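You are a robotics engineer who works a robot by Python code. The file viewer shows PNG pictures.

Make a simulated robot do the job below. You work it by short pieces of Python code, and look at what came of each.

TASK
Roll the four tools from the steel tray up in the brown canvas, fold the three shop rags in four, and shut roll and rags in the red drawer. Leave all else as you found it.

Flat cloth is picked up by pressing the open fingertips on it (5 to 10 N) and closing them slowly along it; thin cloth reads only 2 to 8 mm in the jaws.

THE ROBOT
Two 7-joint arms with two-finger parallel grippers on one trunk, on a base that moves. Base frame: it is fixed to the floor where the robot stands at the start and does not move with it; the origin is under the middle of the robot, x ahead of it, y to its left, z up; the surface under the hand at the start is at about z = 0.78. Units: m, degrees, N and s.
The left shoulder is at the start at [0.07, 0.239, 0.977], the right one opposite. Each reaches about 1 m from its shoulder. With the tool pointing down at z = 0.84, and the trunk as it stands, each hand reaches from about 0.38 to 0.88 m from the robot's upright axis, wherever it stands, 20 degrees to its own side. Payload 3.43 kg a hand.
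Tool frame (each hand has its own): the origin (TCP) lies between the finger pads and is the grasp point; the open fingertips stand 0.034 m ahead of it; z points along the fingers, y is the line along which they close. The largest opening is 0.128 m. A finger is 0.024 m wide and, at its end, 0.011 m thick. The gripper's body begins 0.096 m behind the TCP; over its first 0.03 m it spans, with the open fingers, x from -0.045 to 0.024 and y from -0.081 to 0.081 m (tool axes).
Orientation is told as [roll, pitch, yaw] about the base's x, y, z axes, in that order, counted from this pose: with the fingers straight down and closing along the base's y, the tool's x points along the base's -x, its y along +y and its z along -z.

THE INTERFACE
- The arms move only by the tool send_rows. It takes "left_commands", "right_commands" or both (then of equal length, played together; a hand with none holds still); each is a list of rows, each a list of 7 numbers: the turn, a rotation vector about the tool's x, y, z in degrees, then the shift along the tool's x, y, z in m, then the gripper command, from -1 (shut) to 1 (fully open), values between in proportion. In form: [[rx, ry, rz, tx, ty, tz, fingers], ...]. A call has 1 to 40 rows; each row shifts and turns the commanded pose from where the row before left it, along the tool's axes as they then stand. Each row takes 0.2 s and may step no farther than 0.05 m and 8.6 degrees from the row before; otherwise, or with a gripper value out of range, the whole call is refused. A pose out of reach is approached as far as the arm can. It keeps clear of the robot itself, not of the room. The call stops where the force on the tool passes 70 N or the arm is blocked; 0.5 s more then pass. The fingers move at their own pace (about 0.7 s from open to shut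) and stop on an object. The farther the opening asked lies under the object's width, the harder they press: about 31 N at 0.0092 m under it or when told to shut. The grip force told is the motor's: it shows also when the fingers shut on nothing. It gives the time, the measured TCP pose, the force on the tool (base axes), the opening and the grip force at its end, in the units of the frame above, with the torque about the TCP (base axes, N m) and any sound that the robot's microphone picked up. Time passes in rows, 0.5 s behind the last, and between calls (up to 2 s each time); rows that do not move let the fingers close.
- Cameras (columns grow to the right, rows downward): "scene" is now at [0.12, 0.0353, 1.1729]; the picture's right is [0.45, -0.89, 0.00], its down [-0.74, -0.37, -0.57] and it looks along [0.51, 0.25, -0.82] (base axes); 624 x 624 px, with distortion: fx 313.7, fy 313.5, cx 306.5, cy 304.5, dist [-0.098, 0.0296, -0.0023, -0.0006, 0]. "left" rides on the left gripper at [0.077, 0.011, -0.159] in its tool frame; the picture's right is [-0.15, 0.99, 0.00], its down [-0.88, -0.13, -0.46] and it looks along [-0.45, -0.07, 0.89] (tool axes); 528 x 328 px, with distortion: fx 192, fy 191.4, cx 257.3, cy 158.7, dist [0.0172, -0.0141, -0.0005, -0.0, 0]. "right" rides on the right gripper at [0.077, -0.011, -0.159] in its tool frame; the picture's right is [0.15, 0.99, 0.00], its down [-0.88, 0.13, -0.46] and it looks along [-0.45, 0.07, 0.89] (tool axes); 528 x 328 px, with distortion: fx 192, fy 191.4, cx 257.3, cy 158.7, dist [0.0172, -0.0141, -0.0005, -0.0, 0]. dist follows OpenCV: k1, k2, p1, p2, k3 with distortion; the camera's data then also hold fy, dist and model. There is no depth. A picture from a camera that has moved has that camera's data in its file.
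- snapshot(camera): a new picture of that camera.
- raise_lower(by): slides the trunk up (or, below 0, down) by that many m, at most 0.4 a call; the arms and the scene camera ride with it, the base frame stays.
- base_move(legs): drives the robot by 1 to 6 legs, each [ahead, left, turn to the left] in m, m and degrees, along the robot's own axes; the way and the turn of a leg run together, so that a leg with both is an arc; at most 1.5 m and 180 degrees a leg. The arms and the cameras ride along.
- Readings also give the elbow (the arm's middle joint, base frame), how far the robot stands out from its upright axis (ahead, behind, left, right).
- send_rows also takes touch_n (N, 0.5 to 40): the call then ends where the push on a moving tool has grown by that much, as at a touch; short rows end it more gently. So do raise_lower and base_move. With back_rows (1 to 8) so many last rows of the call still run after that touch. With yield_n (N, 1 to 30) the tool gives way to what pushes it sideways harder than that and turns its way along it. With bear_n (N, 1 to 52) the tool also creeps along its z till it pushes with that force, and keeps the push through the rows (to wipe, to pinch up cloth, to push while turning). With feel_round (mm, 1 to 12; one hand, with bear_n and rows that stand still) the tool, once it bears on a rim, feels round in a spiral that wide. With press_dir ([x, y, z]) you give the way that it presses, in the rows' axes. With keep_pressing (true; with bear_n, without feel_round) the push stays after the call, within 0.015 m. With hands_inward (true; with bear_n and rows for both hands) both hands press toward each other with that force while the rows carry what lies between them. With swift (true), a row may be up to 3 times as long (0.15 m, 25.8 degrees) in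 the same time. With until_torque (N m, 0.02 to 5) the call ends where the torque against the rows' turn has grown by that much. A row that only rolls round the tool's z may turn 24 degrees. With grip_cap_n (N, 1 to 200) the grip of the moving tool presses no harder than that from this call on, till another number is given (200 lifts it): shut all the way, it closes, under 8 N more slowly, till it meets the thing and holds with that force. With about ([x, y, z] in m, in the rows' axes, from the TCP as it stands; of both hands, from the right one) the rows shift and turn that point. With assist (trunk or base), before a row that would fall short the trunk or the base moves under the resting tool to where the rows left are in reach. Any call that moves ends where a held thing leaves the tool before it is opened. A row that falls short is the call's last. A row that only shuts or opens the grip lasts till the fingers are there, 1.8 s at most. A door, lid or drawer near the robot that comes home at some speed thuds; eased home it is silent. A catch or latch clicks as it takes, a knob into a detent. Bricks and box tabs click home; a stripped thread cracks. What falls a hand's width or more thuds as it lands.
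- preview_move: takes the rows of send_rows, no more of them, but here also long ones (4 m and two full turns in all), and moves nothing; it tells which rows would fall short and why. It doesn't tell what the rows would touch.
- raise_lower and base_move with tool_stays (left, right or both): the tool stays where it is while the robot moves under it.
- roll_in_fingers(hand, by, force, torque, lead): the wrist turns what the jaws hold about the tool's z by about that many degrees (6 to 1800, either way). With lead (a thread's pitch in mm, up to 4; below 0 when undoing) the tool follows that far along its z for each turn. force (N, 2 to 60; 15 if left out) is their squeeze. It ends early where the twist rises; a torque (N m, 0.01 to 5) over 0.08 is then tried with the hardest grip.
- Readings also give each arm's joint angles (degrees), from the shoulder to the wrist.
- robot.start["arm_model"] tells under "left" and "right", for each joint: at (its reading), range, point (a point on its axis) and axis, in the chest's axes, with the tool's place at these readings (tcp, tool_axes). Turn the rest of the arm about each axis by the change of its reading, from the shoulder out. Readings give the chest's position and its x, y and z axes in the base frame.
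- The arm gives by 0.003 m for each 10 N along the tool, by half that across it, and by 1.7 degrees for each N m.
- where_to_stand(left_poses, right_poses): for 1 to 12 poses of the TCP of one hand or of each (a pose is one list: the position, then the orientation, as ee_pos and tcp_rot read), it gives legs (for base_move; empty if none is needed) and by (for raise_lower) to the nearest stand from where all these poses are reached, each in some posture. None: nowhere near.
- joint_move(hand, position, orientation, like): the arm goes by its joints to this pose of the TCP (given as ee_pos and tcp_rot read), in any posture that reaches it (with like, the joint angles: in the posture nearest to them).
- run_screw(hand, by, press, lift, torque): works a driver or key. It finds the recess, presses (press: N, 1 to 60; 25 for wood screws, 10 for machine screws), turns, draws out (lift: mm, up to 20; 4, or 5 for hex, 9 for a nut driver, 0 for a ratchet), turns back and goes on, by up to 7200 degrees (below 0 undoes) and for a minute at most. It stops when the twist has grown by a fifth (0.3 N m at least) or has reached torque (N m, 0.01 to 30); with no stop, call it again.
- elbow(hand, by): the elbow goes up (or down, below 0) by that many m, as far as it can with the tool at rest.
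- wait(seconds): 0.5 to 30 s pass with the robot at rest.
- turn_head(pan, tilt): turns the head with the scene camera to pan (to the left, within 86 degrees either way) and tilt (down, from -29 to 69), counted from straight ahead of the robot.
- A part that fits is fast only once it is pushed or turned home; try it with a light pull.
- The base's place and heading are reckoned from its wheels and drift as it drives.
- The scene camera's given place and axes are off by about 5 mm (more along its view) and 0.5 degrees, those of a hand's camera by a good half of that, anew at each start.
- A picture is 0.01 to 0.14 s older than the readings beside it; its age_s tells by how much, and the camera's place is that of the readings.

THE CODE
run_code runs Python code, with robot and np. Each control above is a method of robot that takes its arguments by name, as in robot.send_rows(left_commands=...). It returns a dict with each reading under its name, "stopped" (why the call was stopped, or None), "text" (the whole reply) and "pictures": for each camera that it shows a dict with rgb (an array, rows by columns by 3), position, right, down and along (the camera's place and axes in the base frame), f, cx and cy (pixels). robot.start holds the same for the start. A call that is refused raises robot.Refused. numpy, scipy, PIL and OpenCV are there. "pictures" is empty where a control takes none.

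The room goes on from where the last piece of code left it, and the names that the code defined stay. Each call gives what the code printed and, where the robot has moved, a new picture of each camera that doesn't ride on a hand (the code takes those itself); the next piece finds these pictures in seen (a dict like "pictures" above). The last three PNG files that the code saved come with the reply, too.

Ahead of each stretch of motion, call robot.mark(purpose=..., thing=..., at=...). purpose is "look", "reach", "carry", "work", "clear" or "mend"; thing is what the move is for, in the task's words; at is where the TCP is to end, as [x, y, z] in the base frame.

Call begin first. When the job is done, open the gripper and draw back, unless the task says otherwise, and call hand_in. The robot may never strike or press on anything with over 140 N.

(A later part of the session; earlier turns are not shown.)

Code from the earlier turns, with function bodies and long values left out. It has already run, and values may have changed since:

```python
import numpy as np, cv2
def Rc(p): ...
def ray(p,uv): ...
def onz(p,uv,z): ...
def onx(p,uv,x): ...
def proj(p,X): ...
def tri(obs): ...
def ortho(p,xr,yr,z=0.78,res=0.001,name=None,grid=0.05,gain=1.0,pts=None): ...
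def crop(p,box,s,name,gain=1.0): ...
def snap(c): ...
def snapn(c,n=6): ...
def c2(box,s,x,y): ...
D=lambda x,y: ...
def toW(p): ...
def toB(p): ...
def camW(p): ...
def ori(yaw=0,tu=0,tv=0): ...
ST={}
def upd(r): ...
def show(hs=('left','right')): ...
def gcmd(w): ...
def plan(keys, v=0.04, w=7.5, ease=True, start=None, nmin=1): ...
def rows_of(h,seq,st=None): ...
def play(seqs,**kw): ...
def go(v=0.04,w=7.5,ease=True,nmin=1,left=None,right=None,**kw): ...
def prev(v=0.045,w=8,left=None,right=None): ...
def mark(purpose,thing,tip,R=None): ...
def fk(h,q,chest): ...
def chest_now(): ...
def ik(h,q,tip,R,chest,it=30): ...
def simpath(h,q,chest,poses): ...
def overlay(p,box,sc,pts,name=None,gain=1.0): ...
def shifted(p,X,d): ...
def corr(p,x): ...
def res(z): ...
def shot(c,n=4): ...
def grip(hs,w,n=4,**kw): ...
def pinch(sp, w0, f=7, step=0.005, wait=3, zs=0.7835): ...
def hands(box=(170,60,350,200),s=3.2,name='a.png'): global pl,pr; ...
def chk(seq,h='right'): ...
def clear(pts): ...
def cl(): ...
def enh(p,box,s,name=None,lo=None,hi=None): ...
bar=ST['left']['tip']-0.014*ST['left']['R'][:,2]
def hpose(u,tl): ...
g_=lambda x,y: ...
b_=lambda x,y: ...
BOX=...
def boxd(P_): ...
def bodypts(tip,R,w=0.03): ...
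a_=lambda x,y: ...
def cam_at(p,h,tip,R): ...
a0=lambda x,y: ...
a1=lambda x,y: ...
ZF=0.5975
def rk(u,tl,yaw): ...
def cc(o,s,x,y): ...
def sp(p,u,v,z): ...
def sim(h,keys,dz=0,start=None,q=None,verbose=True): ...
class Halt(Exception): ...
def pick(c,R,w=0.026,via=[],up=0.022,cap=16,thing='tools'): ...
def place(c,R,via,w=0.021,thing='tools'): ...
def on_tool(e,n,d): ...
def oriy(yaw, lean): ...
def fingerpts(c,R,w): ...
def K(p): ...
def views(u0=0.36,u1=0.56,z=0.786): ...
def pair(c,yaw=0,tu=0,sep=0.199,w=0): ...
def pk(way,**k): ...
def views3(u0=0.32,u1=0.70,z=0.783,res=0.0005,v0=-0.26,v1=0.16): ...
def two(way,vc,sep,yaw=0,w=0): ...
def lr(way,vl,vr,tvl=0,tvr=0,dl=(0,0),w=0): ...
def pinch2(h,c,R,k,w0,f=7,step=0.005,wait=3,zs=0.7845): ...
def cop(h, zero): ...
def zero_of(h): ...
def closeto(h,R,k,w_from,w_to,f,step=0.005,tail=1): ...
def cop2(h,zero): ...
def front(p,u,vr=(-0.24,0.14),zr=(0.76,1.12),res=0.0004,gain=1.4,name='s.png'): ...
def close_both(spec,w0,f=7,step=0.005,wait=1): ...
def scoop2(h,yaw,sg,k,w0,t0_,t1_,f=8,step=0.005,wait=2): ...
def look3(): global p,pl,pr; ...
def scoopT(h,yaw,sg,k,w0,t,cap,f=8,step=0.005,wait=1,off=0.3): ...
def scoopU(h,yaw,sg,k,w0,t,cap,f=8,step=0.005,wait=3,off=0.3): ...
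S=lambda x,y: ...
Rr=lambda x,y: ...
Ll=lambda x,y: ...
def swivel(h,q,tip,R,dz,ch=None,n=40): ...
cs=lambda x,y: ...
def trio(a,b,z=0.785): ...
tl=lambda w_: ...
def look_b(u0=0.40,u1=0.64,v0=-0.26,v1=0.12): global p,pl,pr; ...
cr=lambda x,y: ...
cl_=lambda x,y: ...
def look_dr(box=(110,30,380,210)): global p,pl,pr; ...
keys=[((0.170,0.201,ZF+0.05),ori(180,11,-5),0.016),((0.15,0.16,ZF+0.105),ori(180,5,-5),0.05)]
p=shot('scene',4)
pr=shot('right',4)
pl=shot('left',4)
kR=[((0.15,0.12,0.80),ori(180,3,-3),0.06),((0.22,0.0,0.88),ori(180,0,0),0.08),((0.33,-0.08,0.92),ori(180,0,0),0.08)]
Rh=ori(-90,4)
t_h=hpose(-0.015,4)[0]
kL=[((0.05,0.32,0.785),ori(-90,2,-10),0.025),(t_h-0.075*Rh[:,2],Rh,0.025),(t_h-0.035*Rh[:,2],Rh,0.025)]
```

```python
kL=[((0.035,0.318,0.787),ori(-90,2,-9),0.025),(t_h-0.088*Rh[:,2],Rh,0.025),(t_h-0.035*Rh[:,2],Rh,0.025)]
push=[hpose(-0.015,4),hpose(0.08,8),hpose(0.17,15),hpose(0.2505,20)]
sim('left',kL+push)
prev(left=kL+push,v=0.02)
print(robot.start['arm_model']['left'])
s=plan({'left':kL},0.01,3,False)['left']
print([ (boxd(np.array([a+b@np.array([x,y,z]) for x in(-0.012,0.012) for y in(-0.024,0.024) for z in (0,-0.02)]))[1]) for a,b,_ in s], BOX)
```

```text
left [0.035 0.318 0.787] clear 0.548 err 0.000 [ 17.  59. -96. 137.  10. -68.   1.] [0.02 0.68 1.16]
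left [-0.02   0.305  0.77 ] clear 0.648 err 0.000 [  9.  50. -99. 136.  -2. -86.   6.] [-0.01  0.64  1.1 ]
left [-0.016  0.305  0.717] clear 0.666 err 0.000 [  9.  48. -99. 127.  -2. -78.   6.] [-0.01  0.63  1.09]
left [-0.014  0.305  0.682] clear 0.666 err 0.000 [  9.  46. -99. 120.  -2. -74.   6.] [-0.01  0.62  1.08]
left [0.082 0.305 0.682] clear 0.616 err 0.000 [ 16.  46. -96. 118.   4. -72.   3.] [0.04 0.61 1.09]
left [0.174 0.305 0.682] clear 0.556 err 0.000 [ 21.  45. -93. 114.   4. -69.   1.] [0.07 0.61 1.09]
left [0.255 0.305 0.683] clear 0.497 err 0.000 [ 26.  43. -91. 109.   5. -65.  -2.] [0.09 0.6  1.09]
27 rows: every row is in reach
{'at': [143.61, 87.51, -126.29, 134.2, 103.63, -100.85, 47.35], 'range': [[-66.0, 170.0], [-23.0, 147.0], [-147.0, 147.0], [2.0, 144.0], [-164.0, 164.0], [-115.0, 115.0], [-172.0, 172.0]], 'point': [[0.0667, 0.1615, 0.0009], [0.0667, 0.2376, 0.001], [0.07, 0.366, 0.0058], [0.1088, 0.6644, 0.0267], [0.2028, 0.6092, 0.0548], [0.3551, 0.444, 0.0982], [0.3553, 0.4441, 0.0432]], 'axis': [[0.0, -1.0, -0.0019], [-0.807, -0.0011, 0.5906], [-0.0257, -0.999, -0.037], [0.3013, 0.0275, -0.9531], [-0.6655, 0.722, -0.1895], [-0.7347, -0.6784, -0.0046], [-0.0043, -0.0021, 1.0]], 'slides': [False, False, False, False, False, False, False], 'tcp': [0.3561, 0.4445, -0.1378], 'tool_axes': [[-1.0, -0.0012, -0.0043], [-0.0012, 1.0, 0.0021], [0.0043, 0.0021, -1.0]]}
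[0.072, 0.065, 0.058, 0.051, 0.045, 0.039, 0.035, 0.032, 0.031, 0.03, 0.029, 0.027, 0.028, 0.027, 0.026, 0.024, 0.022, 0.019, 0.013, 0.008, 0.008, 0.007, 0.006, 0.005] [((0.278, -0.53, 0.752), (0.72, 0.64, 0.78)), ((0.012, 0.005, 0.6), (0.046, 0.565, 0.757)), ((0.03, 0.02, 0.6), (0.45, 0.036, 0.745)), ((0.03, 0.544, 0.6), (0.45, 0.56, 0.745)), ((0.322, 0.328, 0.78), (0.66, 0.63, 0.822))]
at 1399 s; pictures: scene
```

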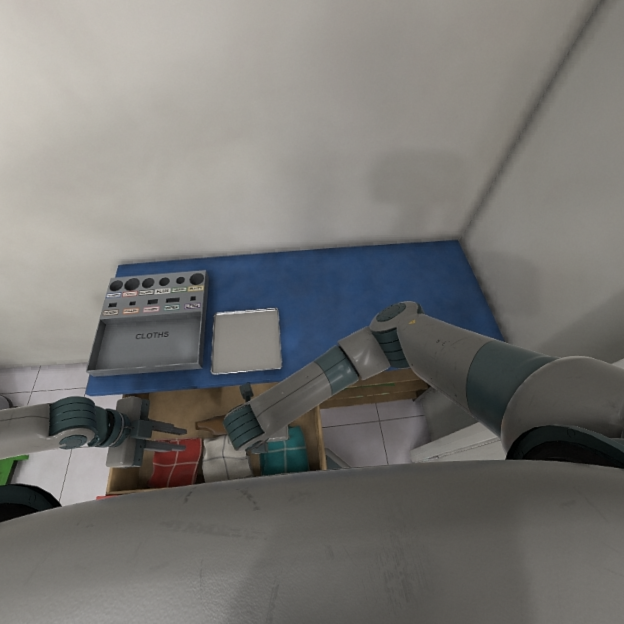

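```python
show()
kR=[((0.15,0.125,0.79),ori(180,3,-3),0.06),((0.21,0.03,0.865),ori(180,0,0),0.08),((0.30,-0.03,0.90),ori(180,0,0),0.08)]
kL=[((0.10,0.345,0.795),ori(-90,1,-18),0.025),((0.03,0.317,0.787),ori(-90,2,-8),0.025),(t_h-0.088*Rh[:,2],Rh,0.025)]
sim('right',kR)
mark('reach','red drawer',kL[-1][0],Rh)
r=go(left=kL,right=kR,v=0.035)
show(); cl()
pl=shot('left',3); crop(pl,(0,0,528,328),3,'a.png',1.3)
for vv in(0.227,0.305,0.36): print(proj(pl,np.array([-0.015,vv,0.696])))
```

```text
t 1398.9 stopped None
left tip [0.1406 0.3608 0.7981] rpy [  0.  -23.5 -89.9] F [-0.2 -0.4 -0.3] w 0.0247 gf 0.0 q [33.9, 70.5, -96.6, 125.2, 44.1, -36.1, -24.4] el [0.04 0.72 1.25]
right tip [0.15   0.1596 0.7026] rpy [   4.6    4.9 -179.4] F [ 0.6 -0.4  0.3] w 0.0498 gf 0.0 q [43.7, 0.2, -116.8, 96.3, 36.5, -82.8, -65.4] el [ 0.24 -0.12  1.08]
  > right joints allow a turn about the tool's z of: [240.0, -130.0]
right [0.15  0.125 0.79 ] clear 0.206 err 0.000 [  50.    6. -113.  114.   41.  -90.  -62.] [ 0.27 -0.17  1.11]
right [0.21  0.03  0.865] clear 0.129 err 0.000 [  60.   24. -108.  127.   50.  -85.  -70.] [ 0.3  -0.29  1.19]
right [ 0.3  -0.03  0.9 ] clear 0.086 err 0.000 [  69.   33. -105.  123.   60.  -79.  -85.] [ 0.3  -0.36  1.25]
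t 1401.9 stopped None
left tip [-0.0203  0.3048  0.77  ] rpy [  3.9   0.  -89.9] F [0.2 0.  0.2] w 0.0247 gf 0.1 q [9.2, 50.0, -99.7, 136.3, -2.3, -86.1, 6.2] el [-0.01  0.64  1.1 ]
right tip [ 0.2994 -0.03    0.9011] rpy [  0.    0.  179.9] F [ 0.6 -0.1  0.7] w 0.0794 gf 0.0 q [68.8, 33.5, -104.5, 123.7, 60.1, -79.1, -84.2] el [ 0.3  -0.36  1.25]
  > left joints allow a turn about the tool's z of: [210.0, -270.0]
  > right joints allow a turn about the tool's z of: [280.0, -110.0]
clear now 0.084 stands out [0.52, 0.3, 0.62, 0.52] chest [-0.1142  0.0887  1.3946]
[[264.1075 168.0127]]
[[256.8274 120.5729]]
[[250.4124  78.7117]]
at 1402 s; pictures: scene, a.png
```

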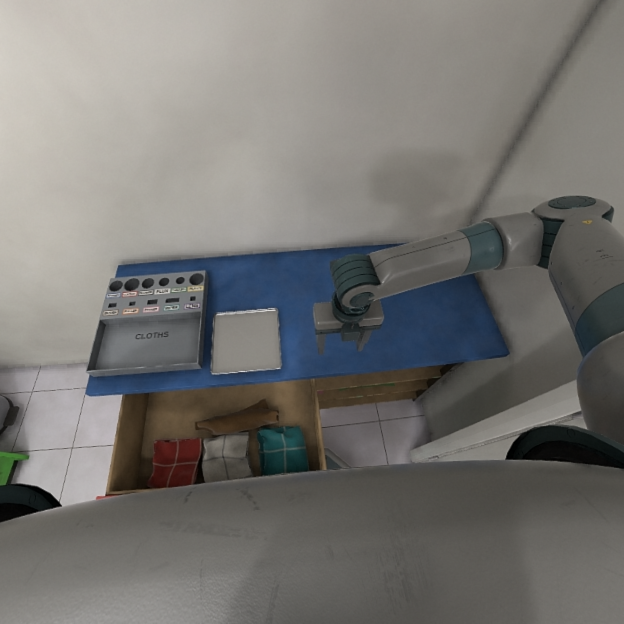

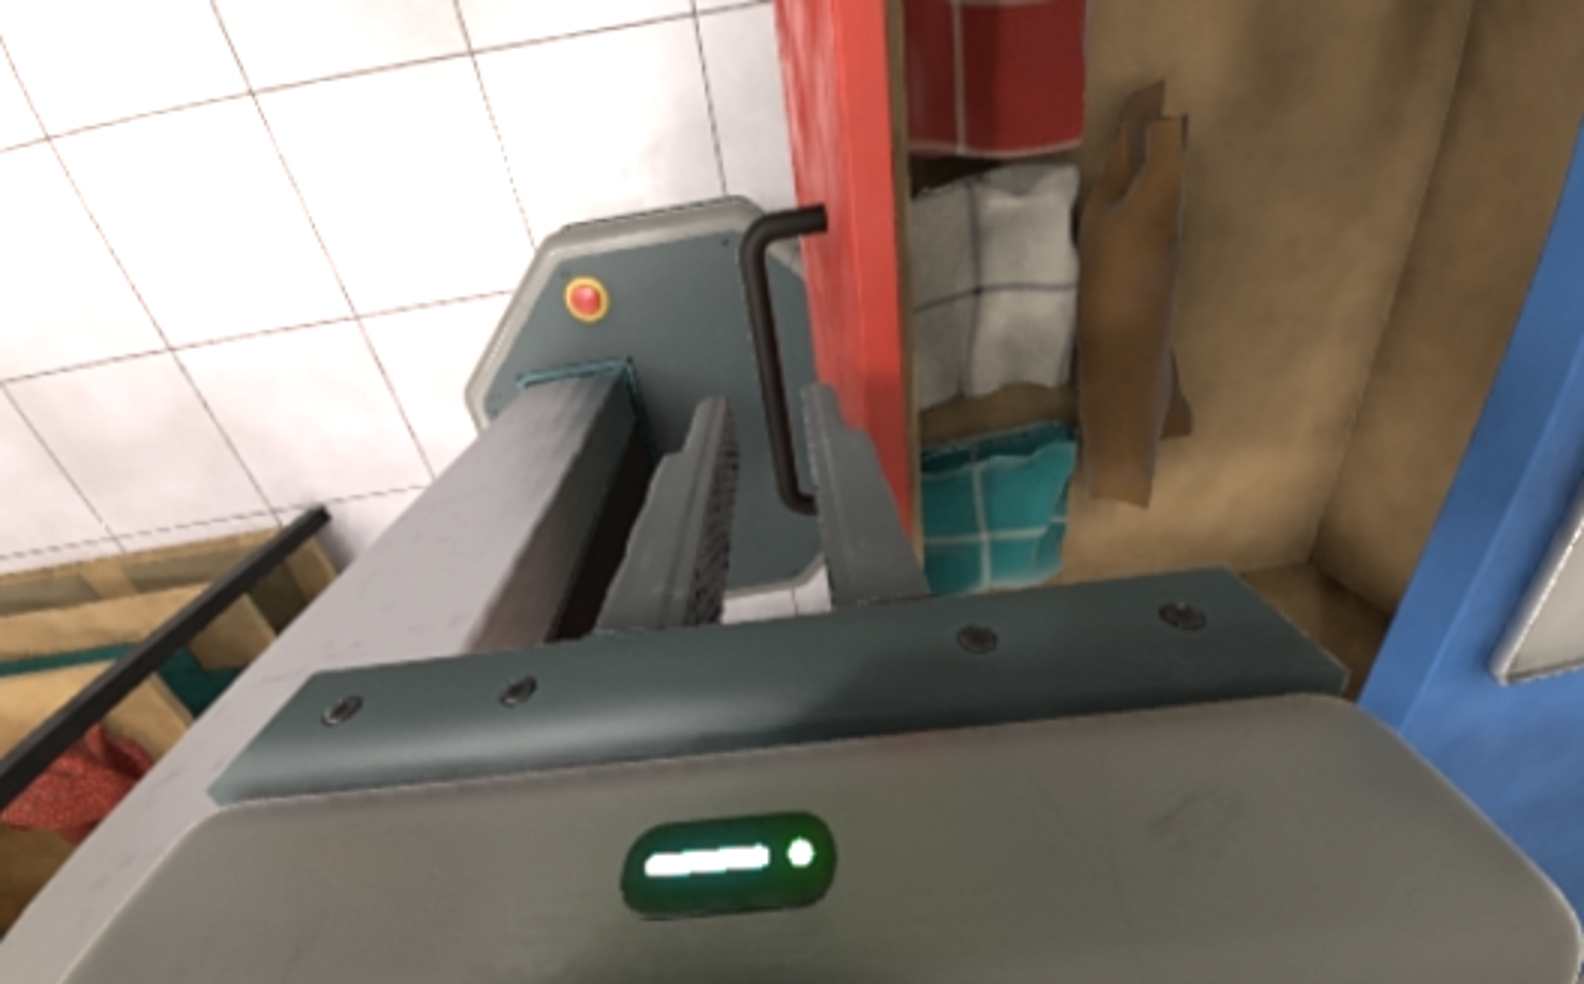

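```python
mark('reach','red drawer',t_h,Rh)
r=go(left=[(t_h,Rh,0.025)],v=0.025)
show(['left'])
if not r['stopped'] and np.linalg.norm(ST['left']['F'])<6:
    r=play({'left':[(t_h,Rh,0.0)]*2}); show(['left'])
```

```text
t 1403.7 stopped None
left tip [-0.0139  0.3052  0.6822] rpy [  3.9   0.  -89.9] F [ 0.3 -0.2  0.3] w 0.0247 gf 0.0 q [9.1, 46.5, -99.4, 120.6, -1.8, -73.8, 6.8] el [-0.01  0.62  1.08]
  > left joints allow a turn about the tool's z of: [210.0, -270.0]
t 1404.5 stopped None
left tip [-0.0142  0.3054  0.6816] rpy [  4.2  -0.1 -89.6] F [-0.4 -0.8  2. ] w 0.0118 gf 30.5 q [8.8, 46.6, -99.4, 120.4, -2.5, -73.7, 7.2] el [-0.01  0.62  1.08]
  > left joints allow a turn about the tool's z of: [210.0, -270.0]
at 1405 s; pictures: scene
```

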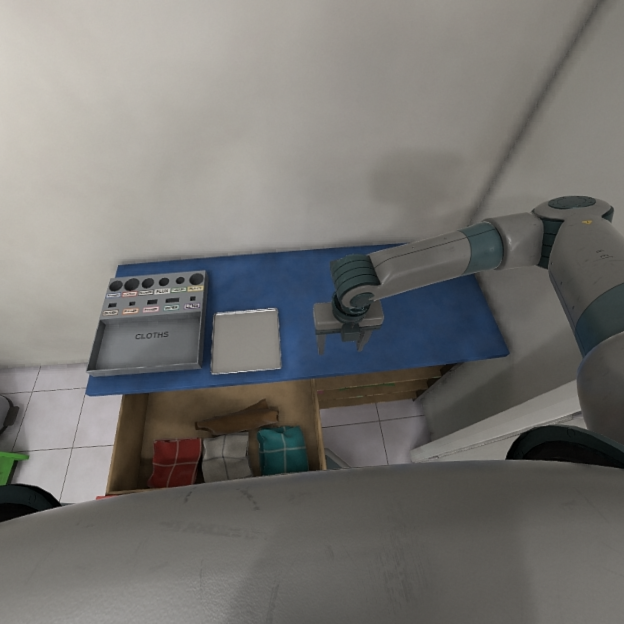

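```python
push=[hpose(0.08,8),hpose(0.17,15),hpose(0.232,20)]
mark('work','red drawer',hpose(0.2505,20)[0],hpose(0.2505,20)[1])
r=go(left=push,v=0.016)
show(['left'])
pl=shot('left',3); crop(pl,(0,0,528,328),3,'a.png',1.3)
```

```text
t 1408.4 stopped None
left tip [0.2282 0.3065 0.6819] rpy [ 18.6   0.5 -89.4] F [-15.8   6.4   4.2] w 0.0118 gf 31.0 q [24.0, 43.5, -92.0, 110.7, 4.3, -67.7, -0.2] el [0.08 0.6  1.09]
  > left joints allow a turn about the tool's z of: [210.0, -270.0]
at 1408 s; pictures: scene, a.png
```

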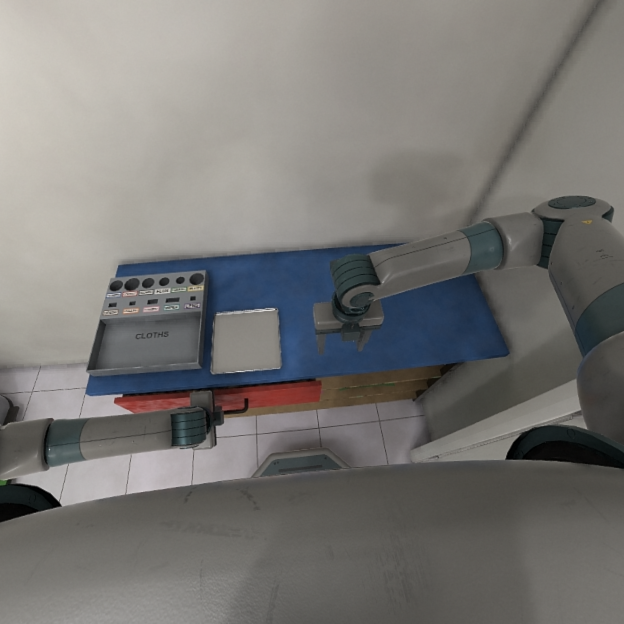

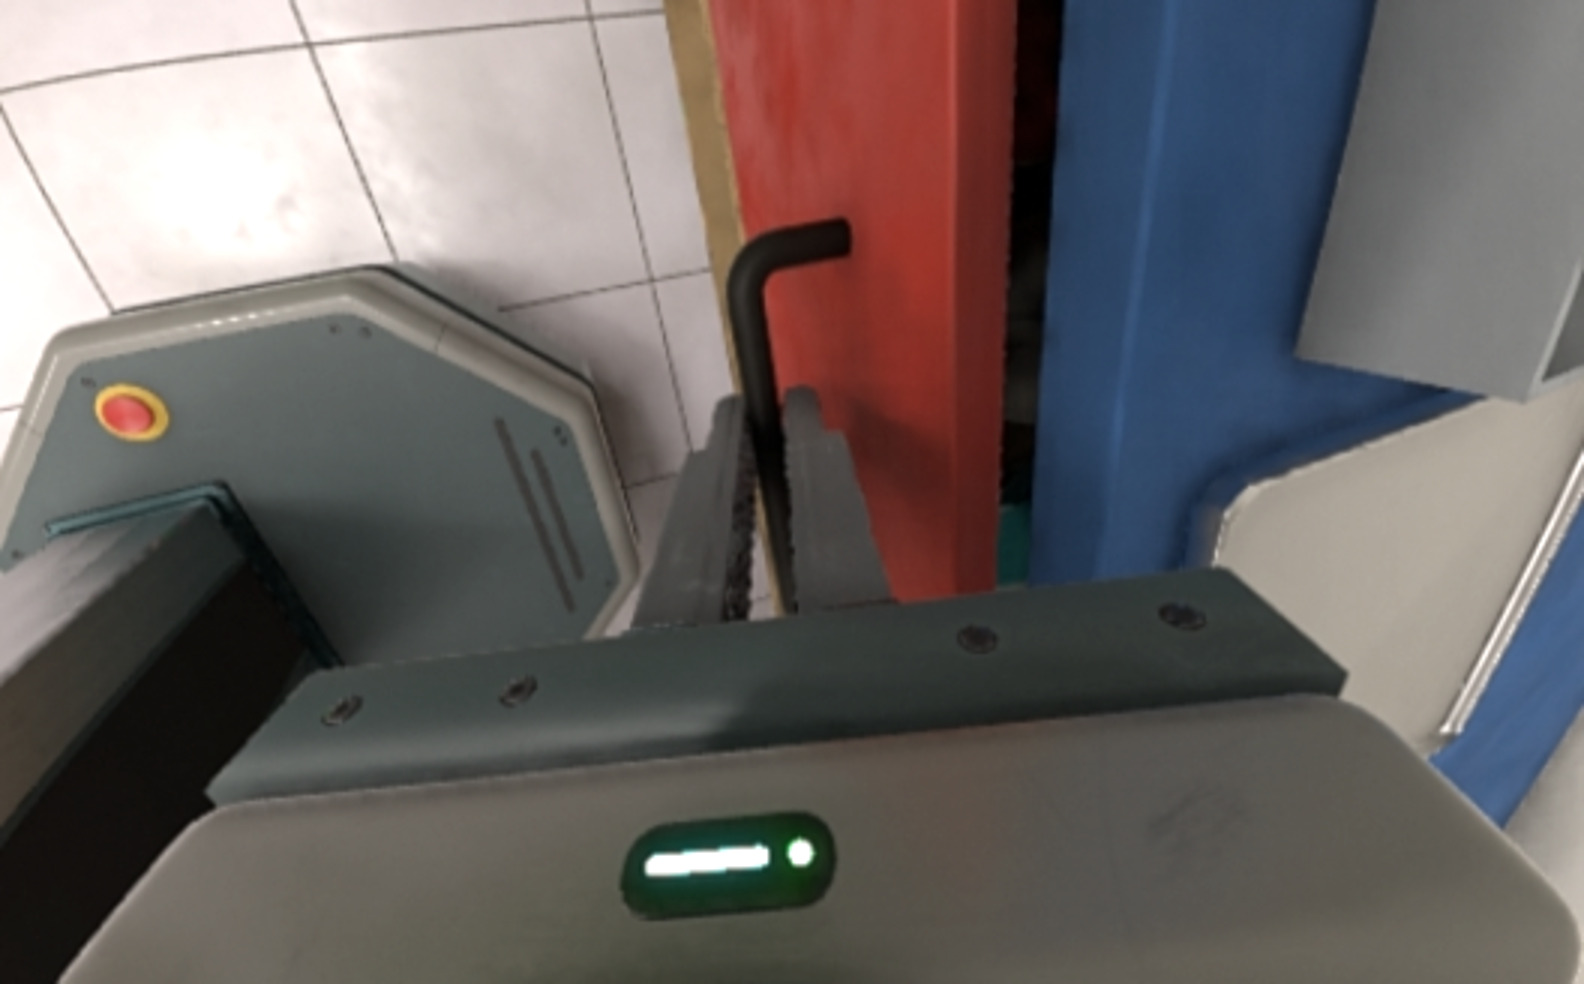

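```python
tp=ST['left']['tip'].copy(); Rn=ST['left']['R'].copy()
r=go(left=[(tp+np.array([0.042,0.001,0]),Rn,0)],v=0.0035,ease=False,touch_n=11)
show(['left'])
pl=shot('left',3); crop(pl,(0,0,528,328),3,'a.png',1.3)
```

```text
t 1411.3 stopped stopped in row 12 (left hand): the force on the tool changed by as much as was asked; the commanded pose now lies on the row's line, as far along as the tool got
left tip [0.2558 0.3065 0.6816] rpy [ 18.1   0.3 -89.3] F [-4.7  2.8  4. ] w 0.0118 gf 31.2 q [26.9, 42.9, -92.0, 108.5, 8.0, -66.1, -1.6] el [0.1 0.6 1.1]
  > left joints allow a turn about the tool's z of: [210.0, -270.0]
  > heard: thud
  > stopped in row 12 (left hand): the force on the tool changed by as much as was asked; the commanded pose now lies on the row's line, as far along as the tool got
at 1411 s; pictures: scene, a.png
```

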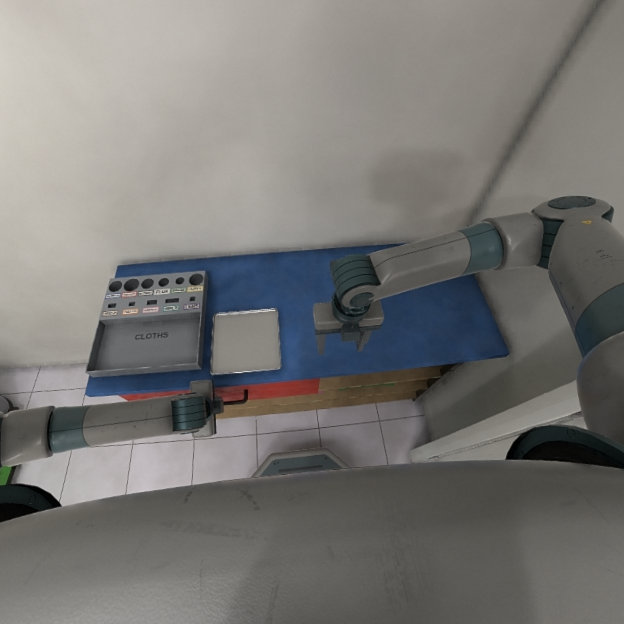

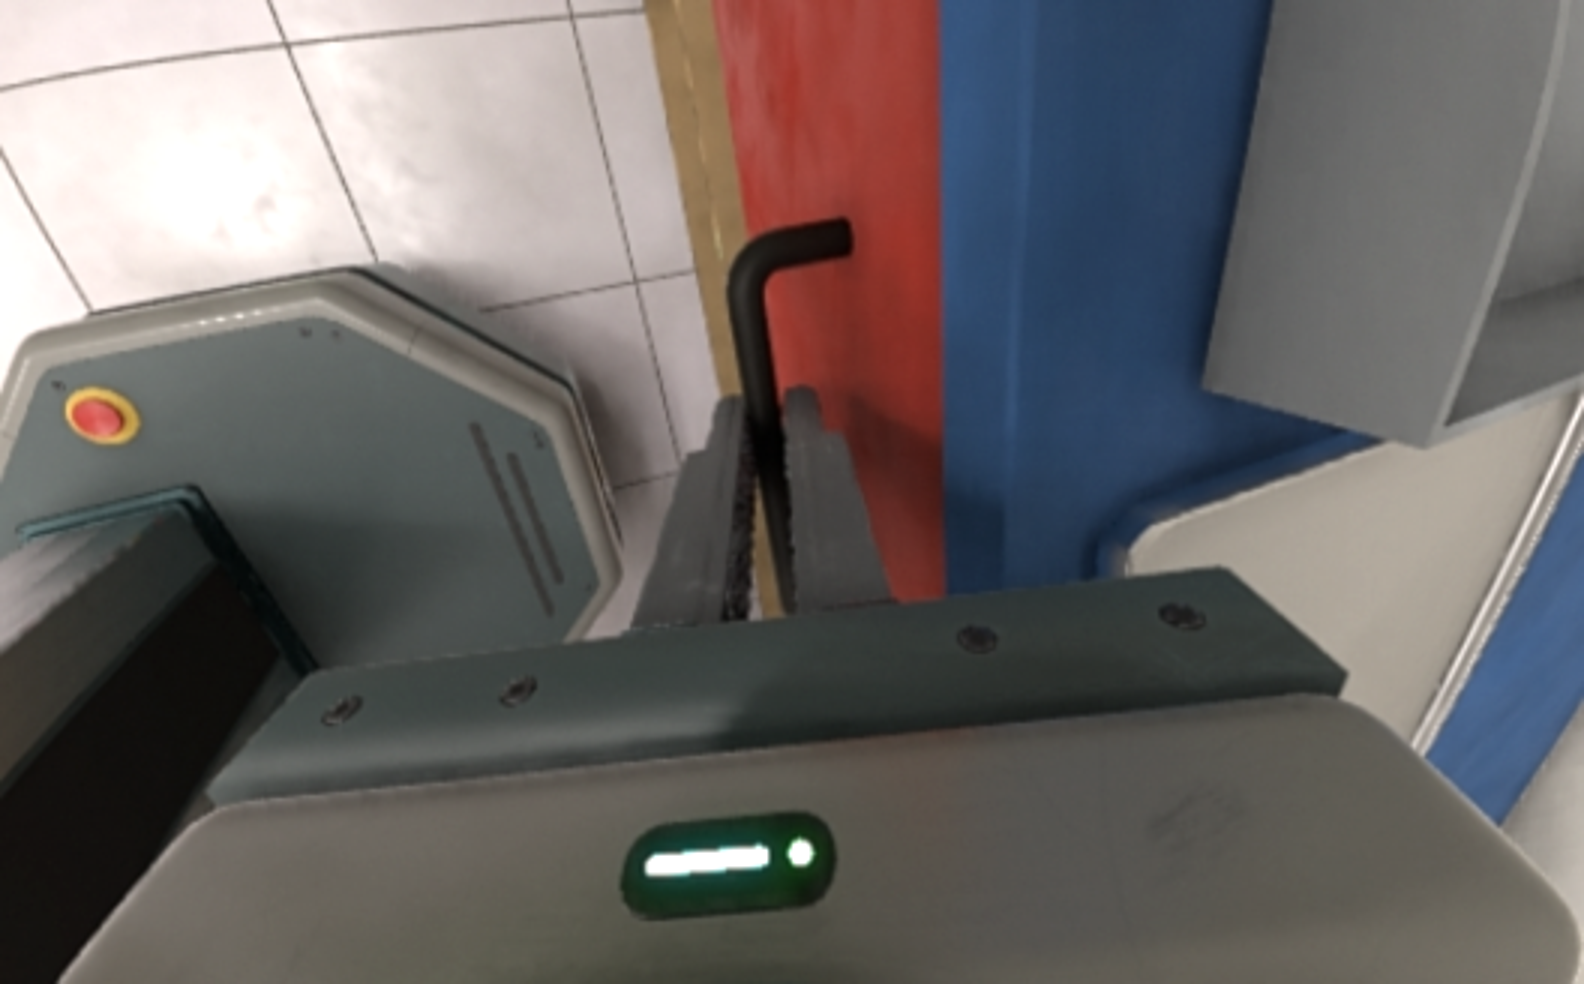

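```python
tp=ST['left']['tip'].copy(); Rn=ST['left']['R'].copy()
end=(np.array([0.15,0.32,0.80]),ori(-90,12),0.08)
mark('clear','red drawer',end[0],end[1])
r=play({'left':[(tp-np.array([0.001,0,0]),Rn,0.026)]*2}); show(['left'])
tp=ST['left']['tip'].copy(); Rn=ST['left']['R'].copy()
if ST['left']['w']>0.02:
    ks=[(tp-0.02*Rn[:,2],Rn,0.026),(tp-0.045*Rn[:,2],Rn,0.026),(np.array([0.20,0.31,0.765]),ori(-90,15),0.045),end]
    r=go(left=ks,v=0.022); show()
p=shot('scene',4); pl=shot('left',4); pr=shot('right',4)
crop(pl,(0,0,528,328),3,'a.png',1.3); crop(p,(60,220,540,480),3,'b.png',1.4)
```

```text
t 1412.1 stopped None
left tip [0.2558 0.3061 0.6819] rpy [ 18.5   0.3 -89.8] F [ 0.3 -0.2 -0.6] w 0.0258 gf 0.0 q [26.8, 43.0, -92.0, 108.6, 7.4, -65.9, -1.7] el [0.1 0.6 1.1]
  > left joints allow a turn about the tool's z of: [210.0, -270.0]
t 1414.4 stopped None
left tip [0.1506 0.3196 0.7997] rpy [ 12.2   0.3 -89.8] F [ 0.8  0.2 -0.3] w 0.0802 gf 0.1 q [25.7, 52.3, -93.4, 135.7, 10.8, -83.3, 0.6] el [0.07 0.65 1.14]
right tip [ 0.2991 -0.0301  0.9009] rpy [  0.    0.  179.9] F [ 0.8 -0.4 -0.1] w 0.0794 gf 0.1 q [68.7, 33.5, -104.6, 123.8, 60.0, -79.2, -84.1] el [ 0.3  -0.36  1.25]
  > left joints allow a turn about the tool's z of: [210.0, -270.0]
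at 1414 s; pictures: scene, a.png, b.png
```

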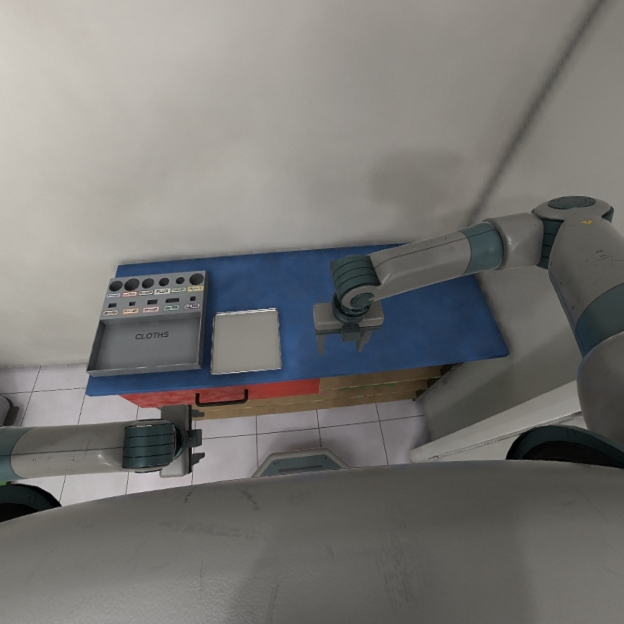

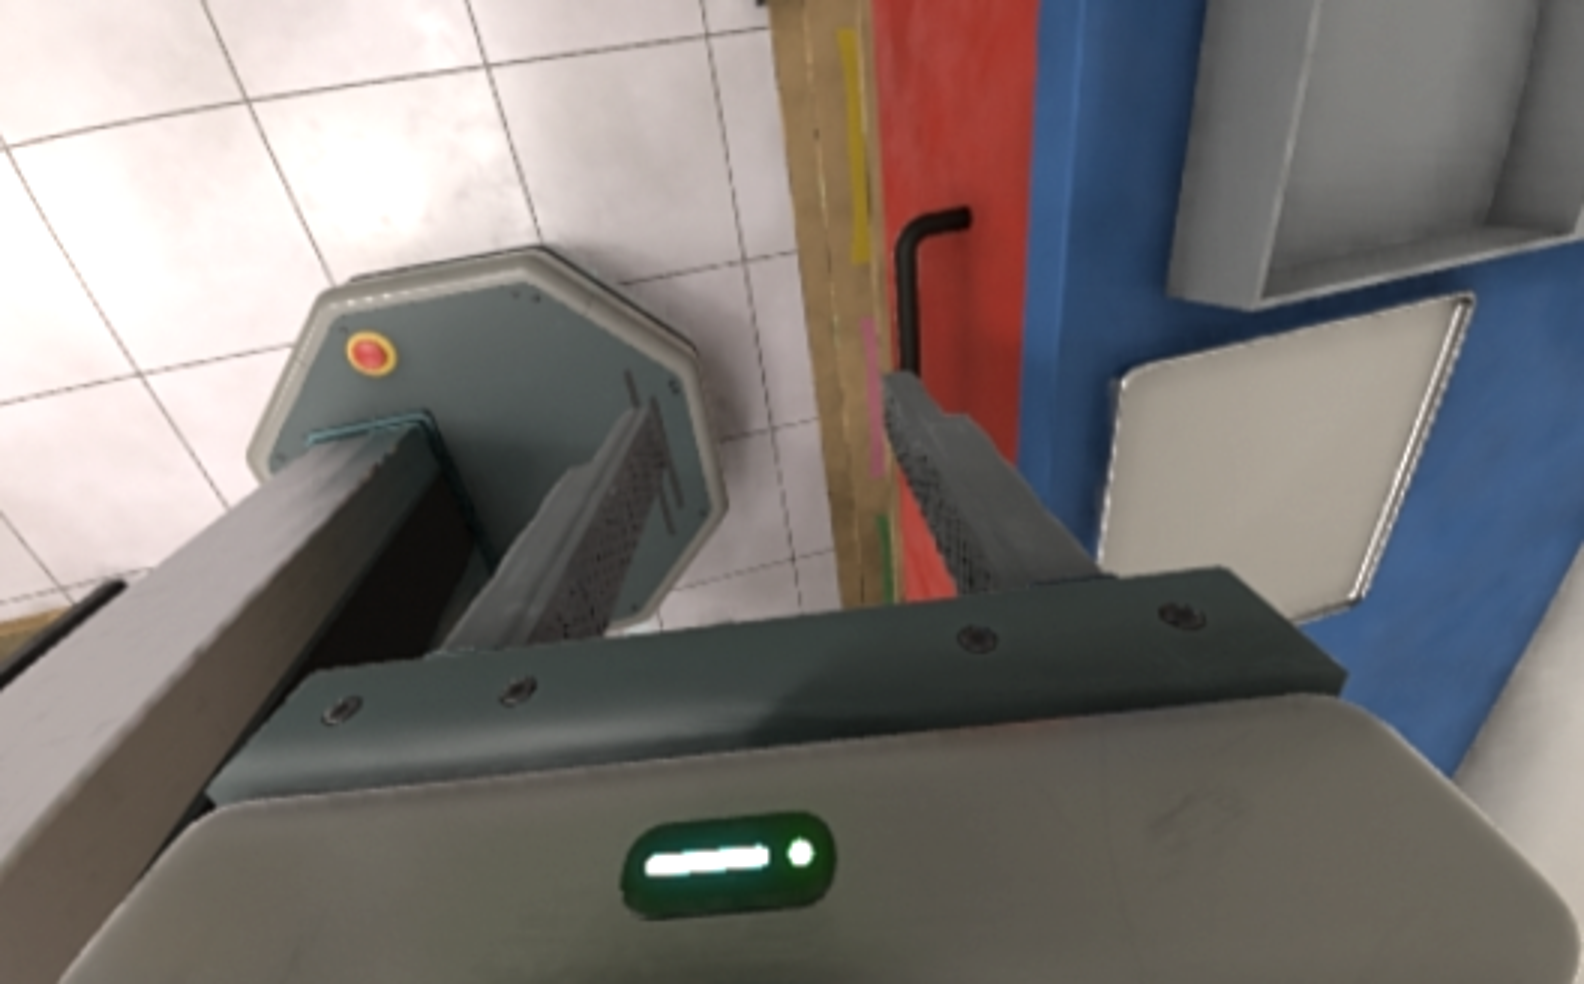

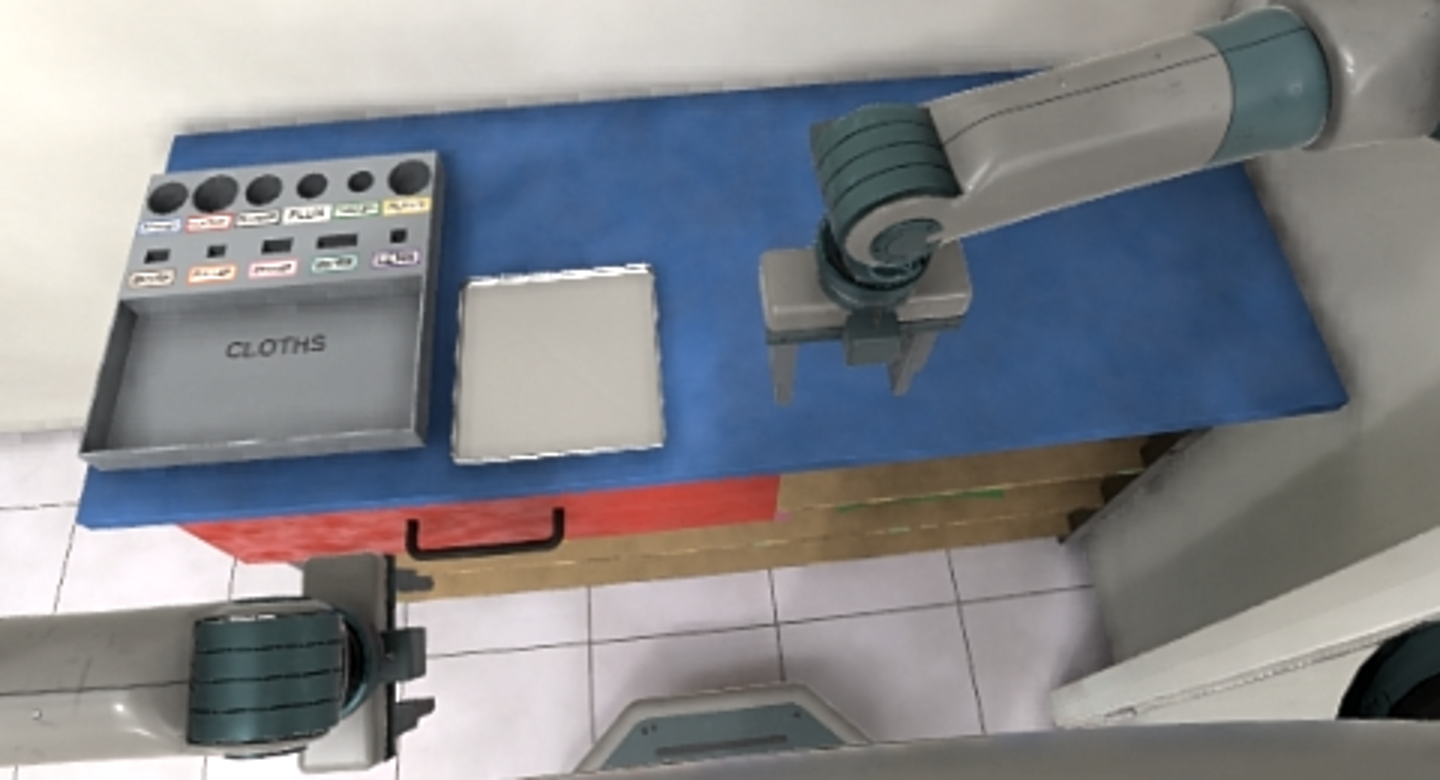

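```python
for uu in (0.2505,0.2405):
    print(uu,'left cam',(proj(pl,np.array([uu,0.33,0.696]))*3).round(),'scene',((proj(p,np.array([uu,0.30,0.696]))-np.array([60,220]))*3).round())
print(tri([(pl,c2((0,0),3,907,243)),(p,c2((60,220),3,414,551))]))
```

```text
0.2505 left cam [[910. 297.]] scene [[476. 546.]]
0.2405 left cam [[892. 301.]] scene [[475. 557.]]
(array([0.2497, 0.3582, 0.6986]), [array([ 0.8, -0.4]), array([0.2, 0.4])])
at 1414 s; pictures: none, as the robot has not moved
```

Request:
hand_in()

```text
Handed in.
```

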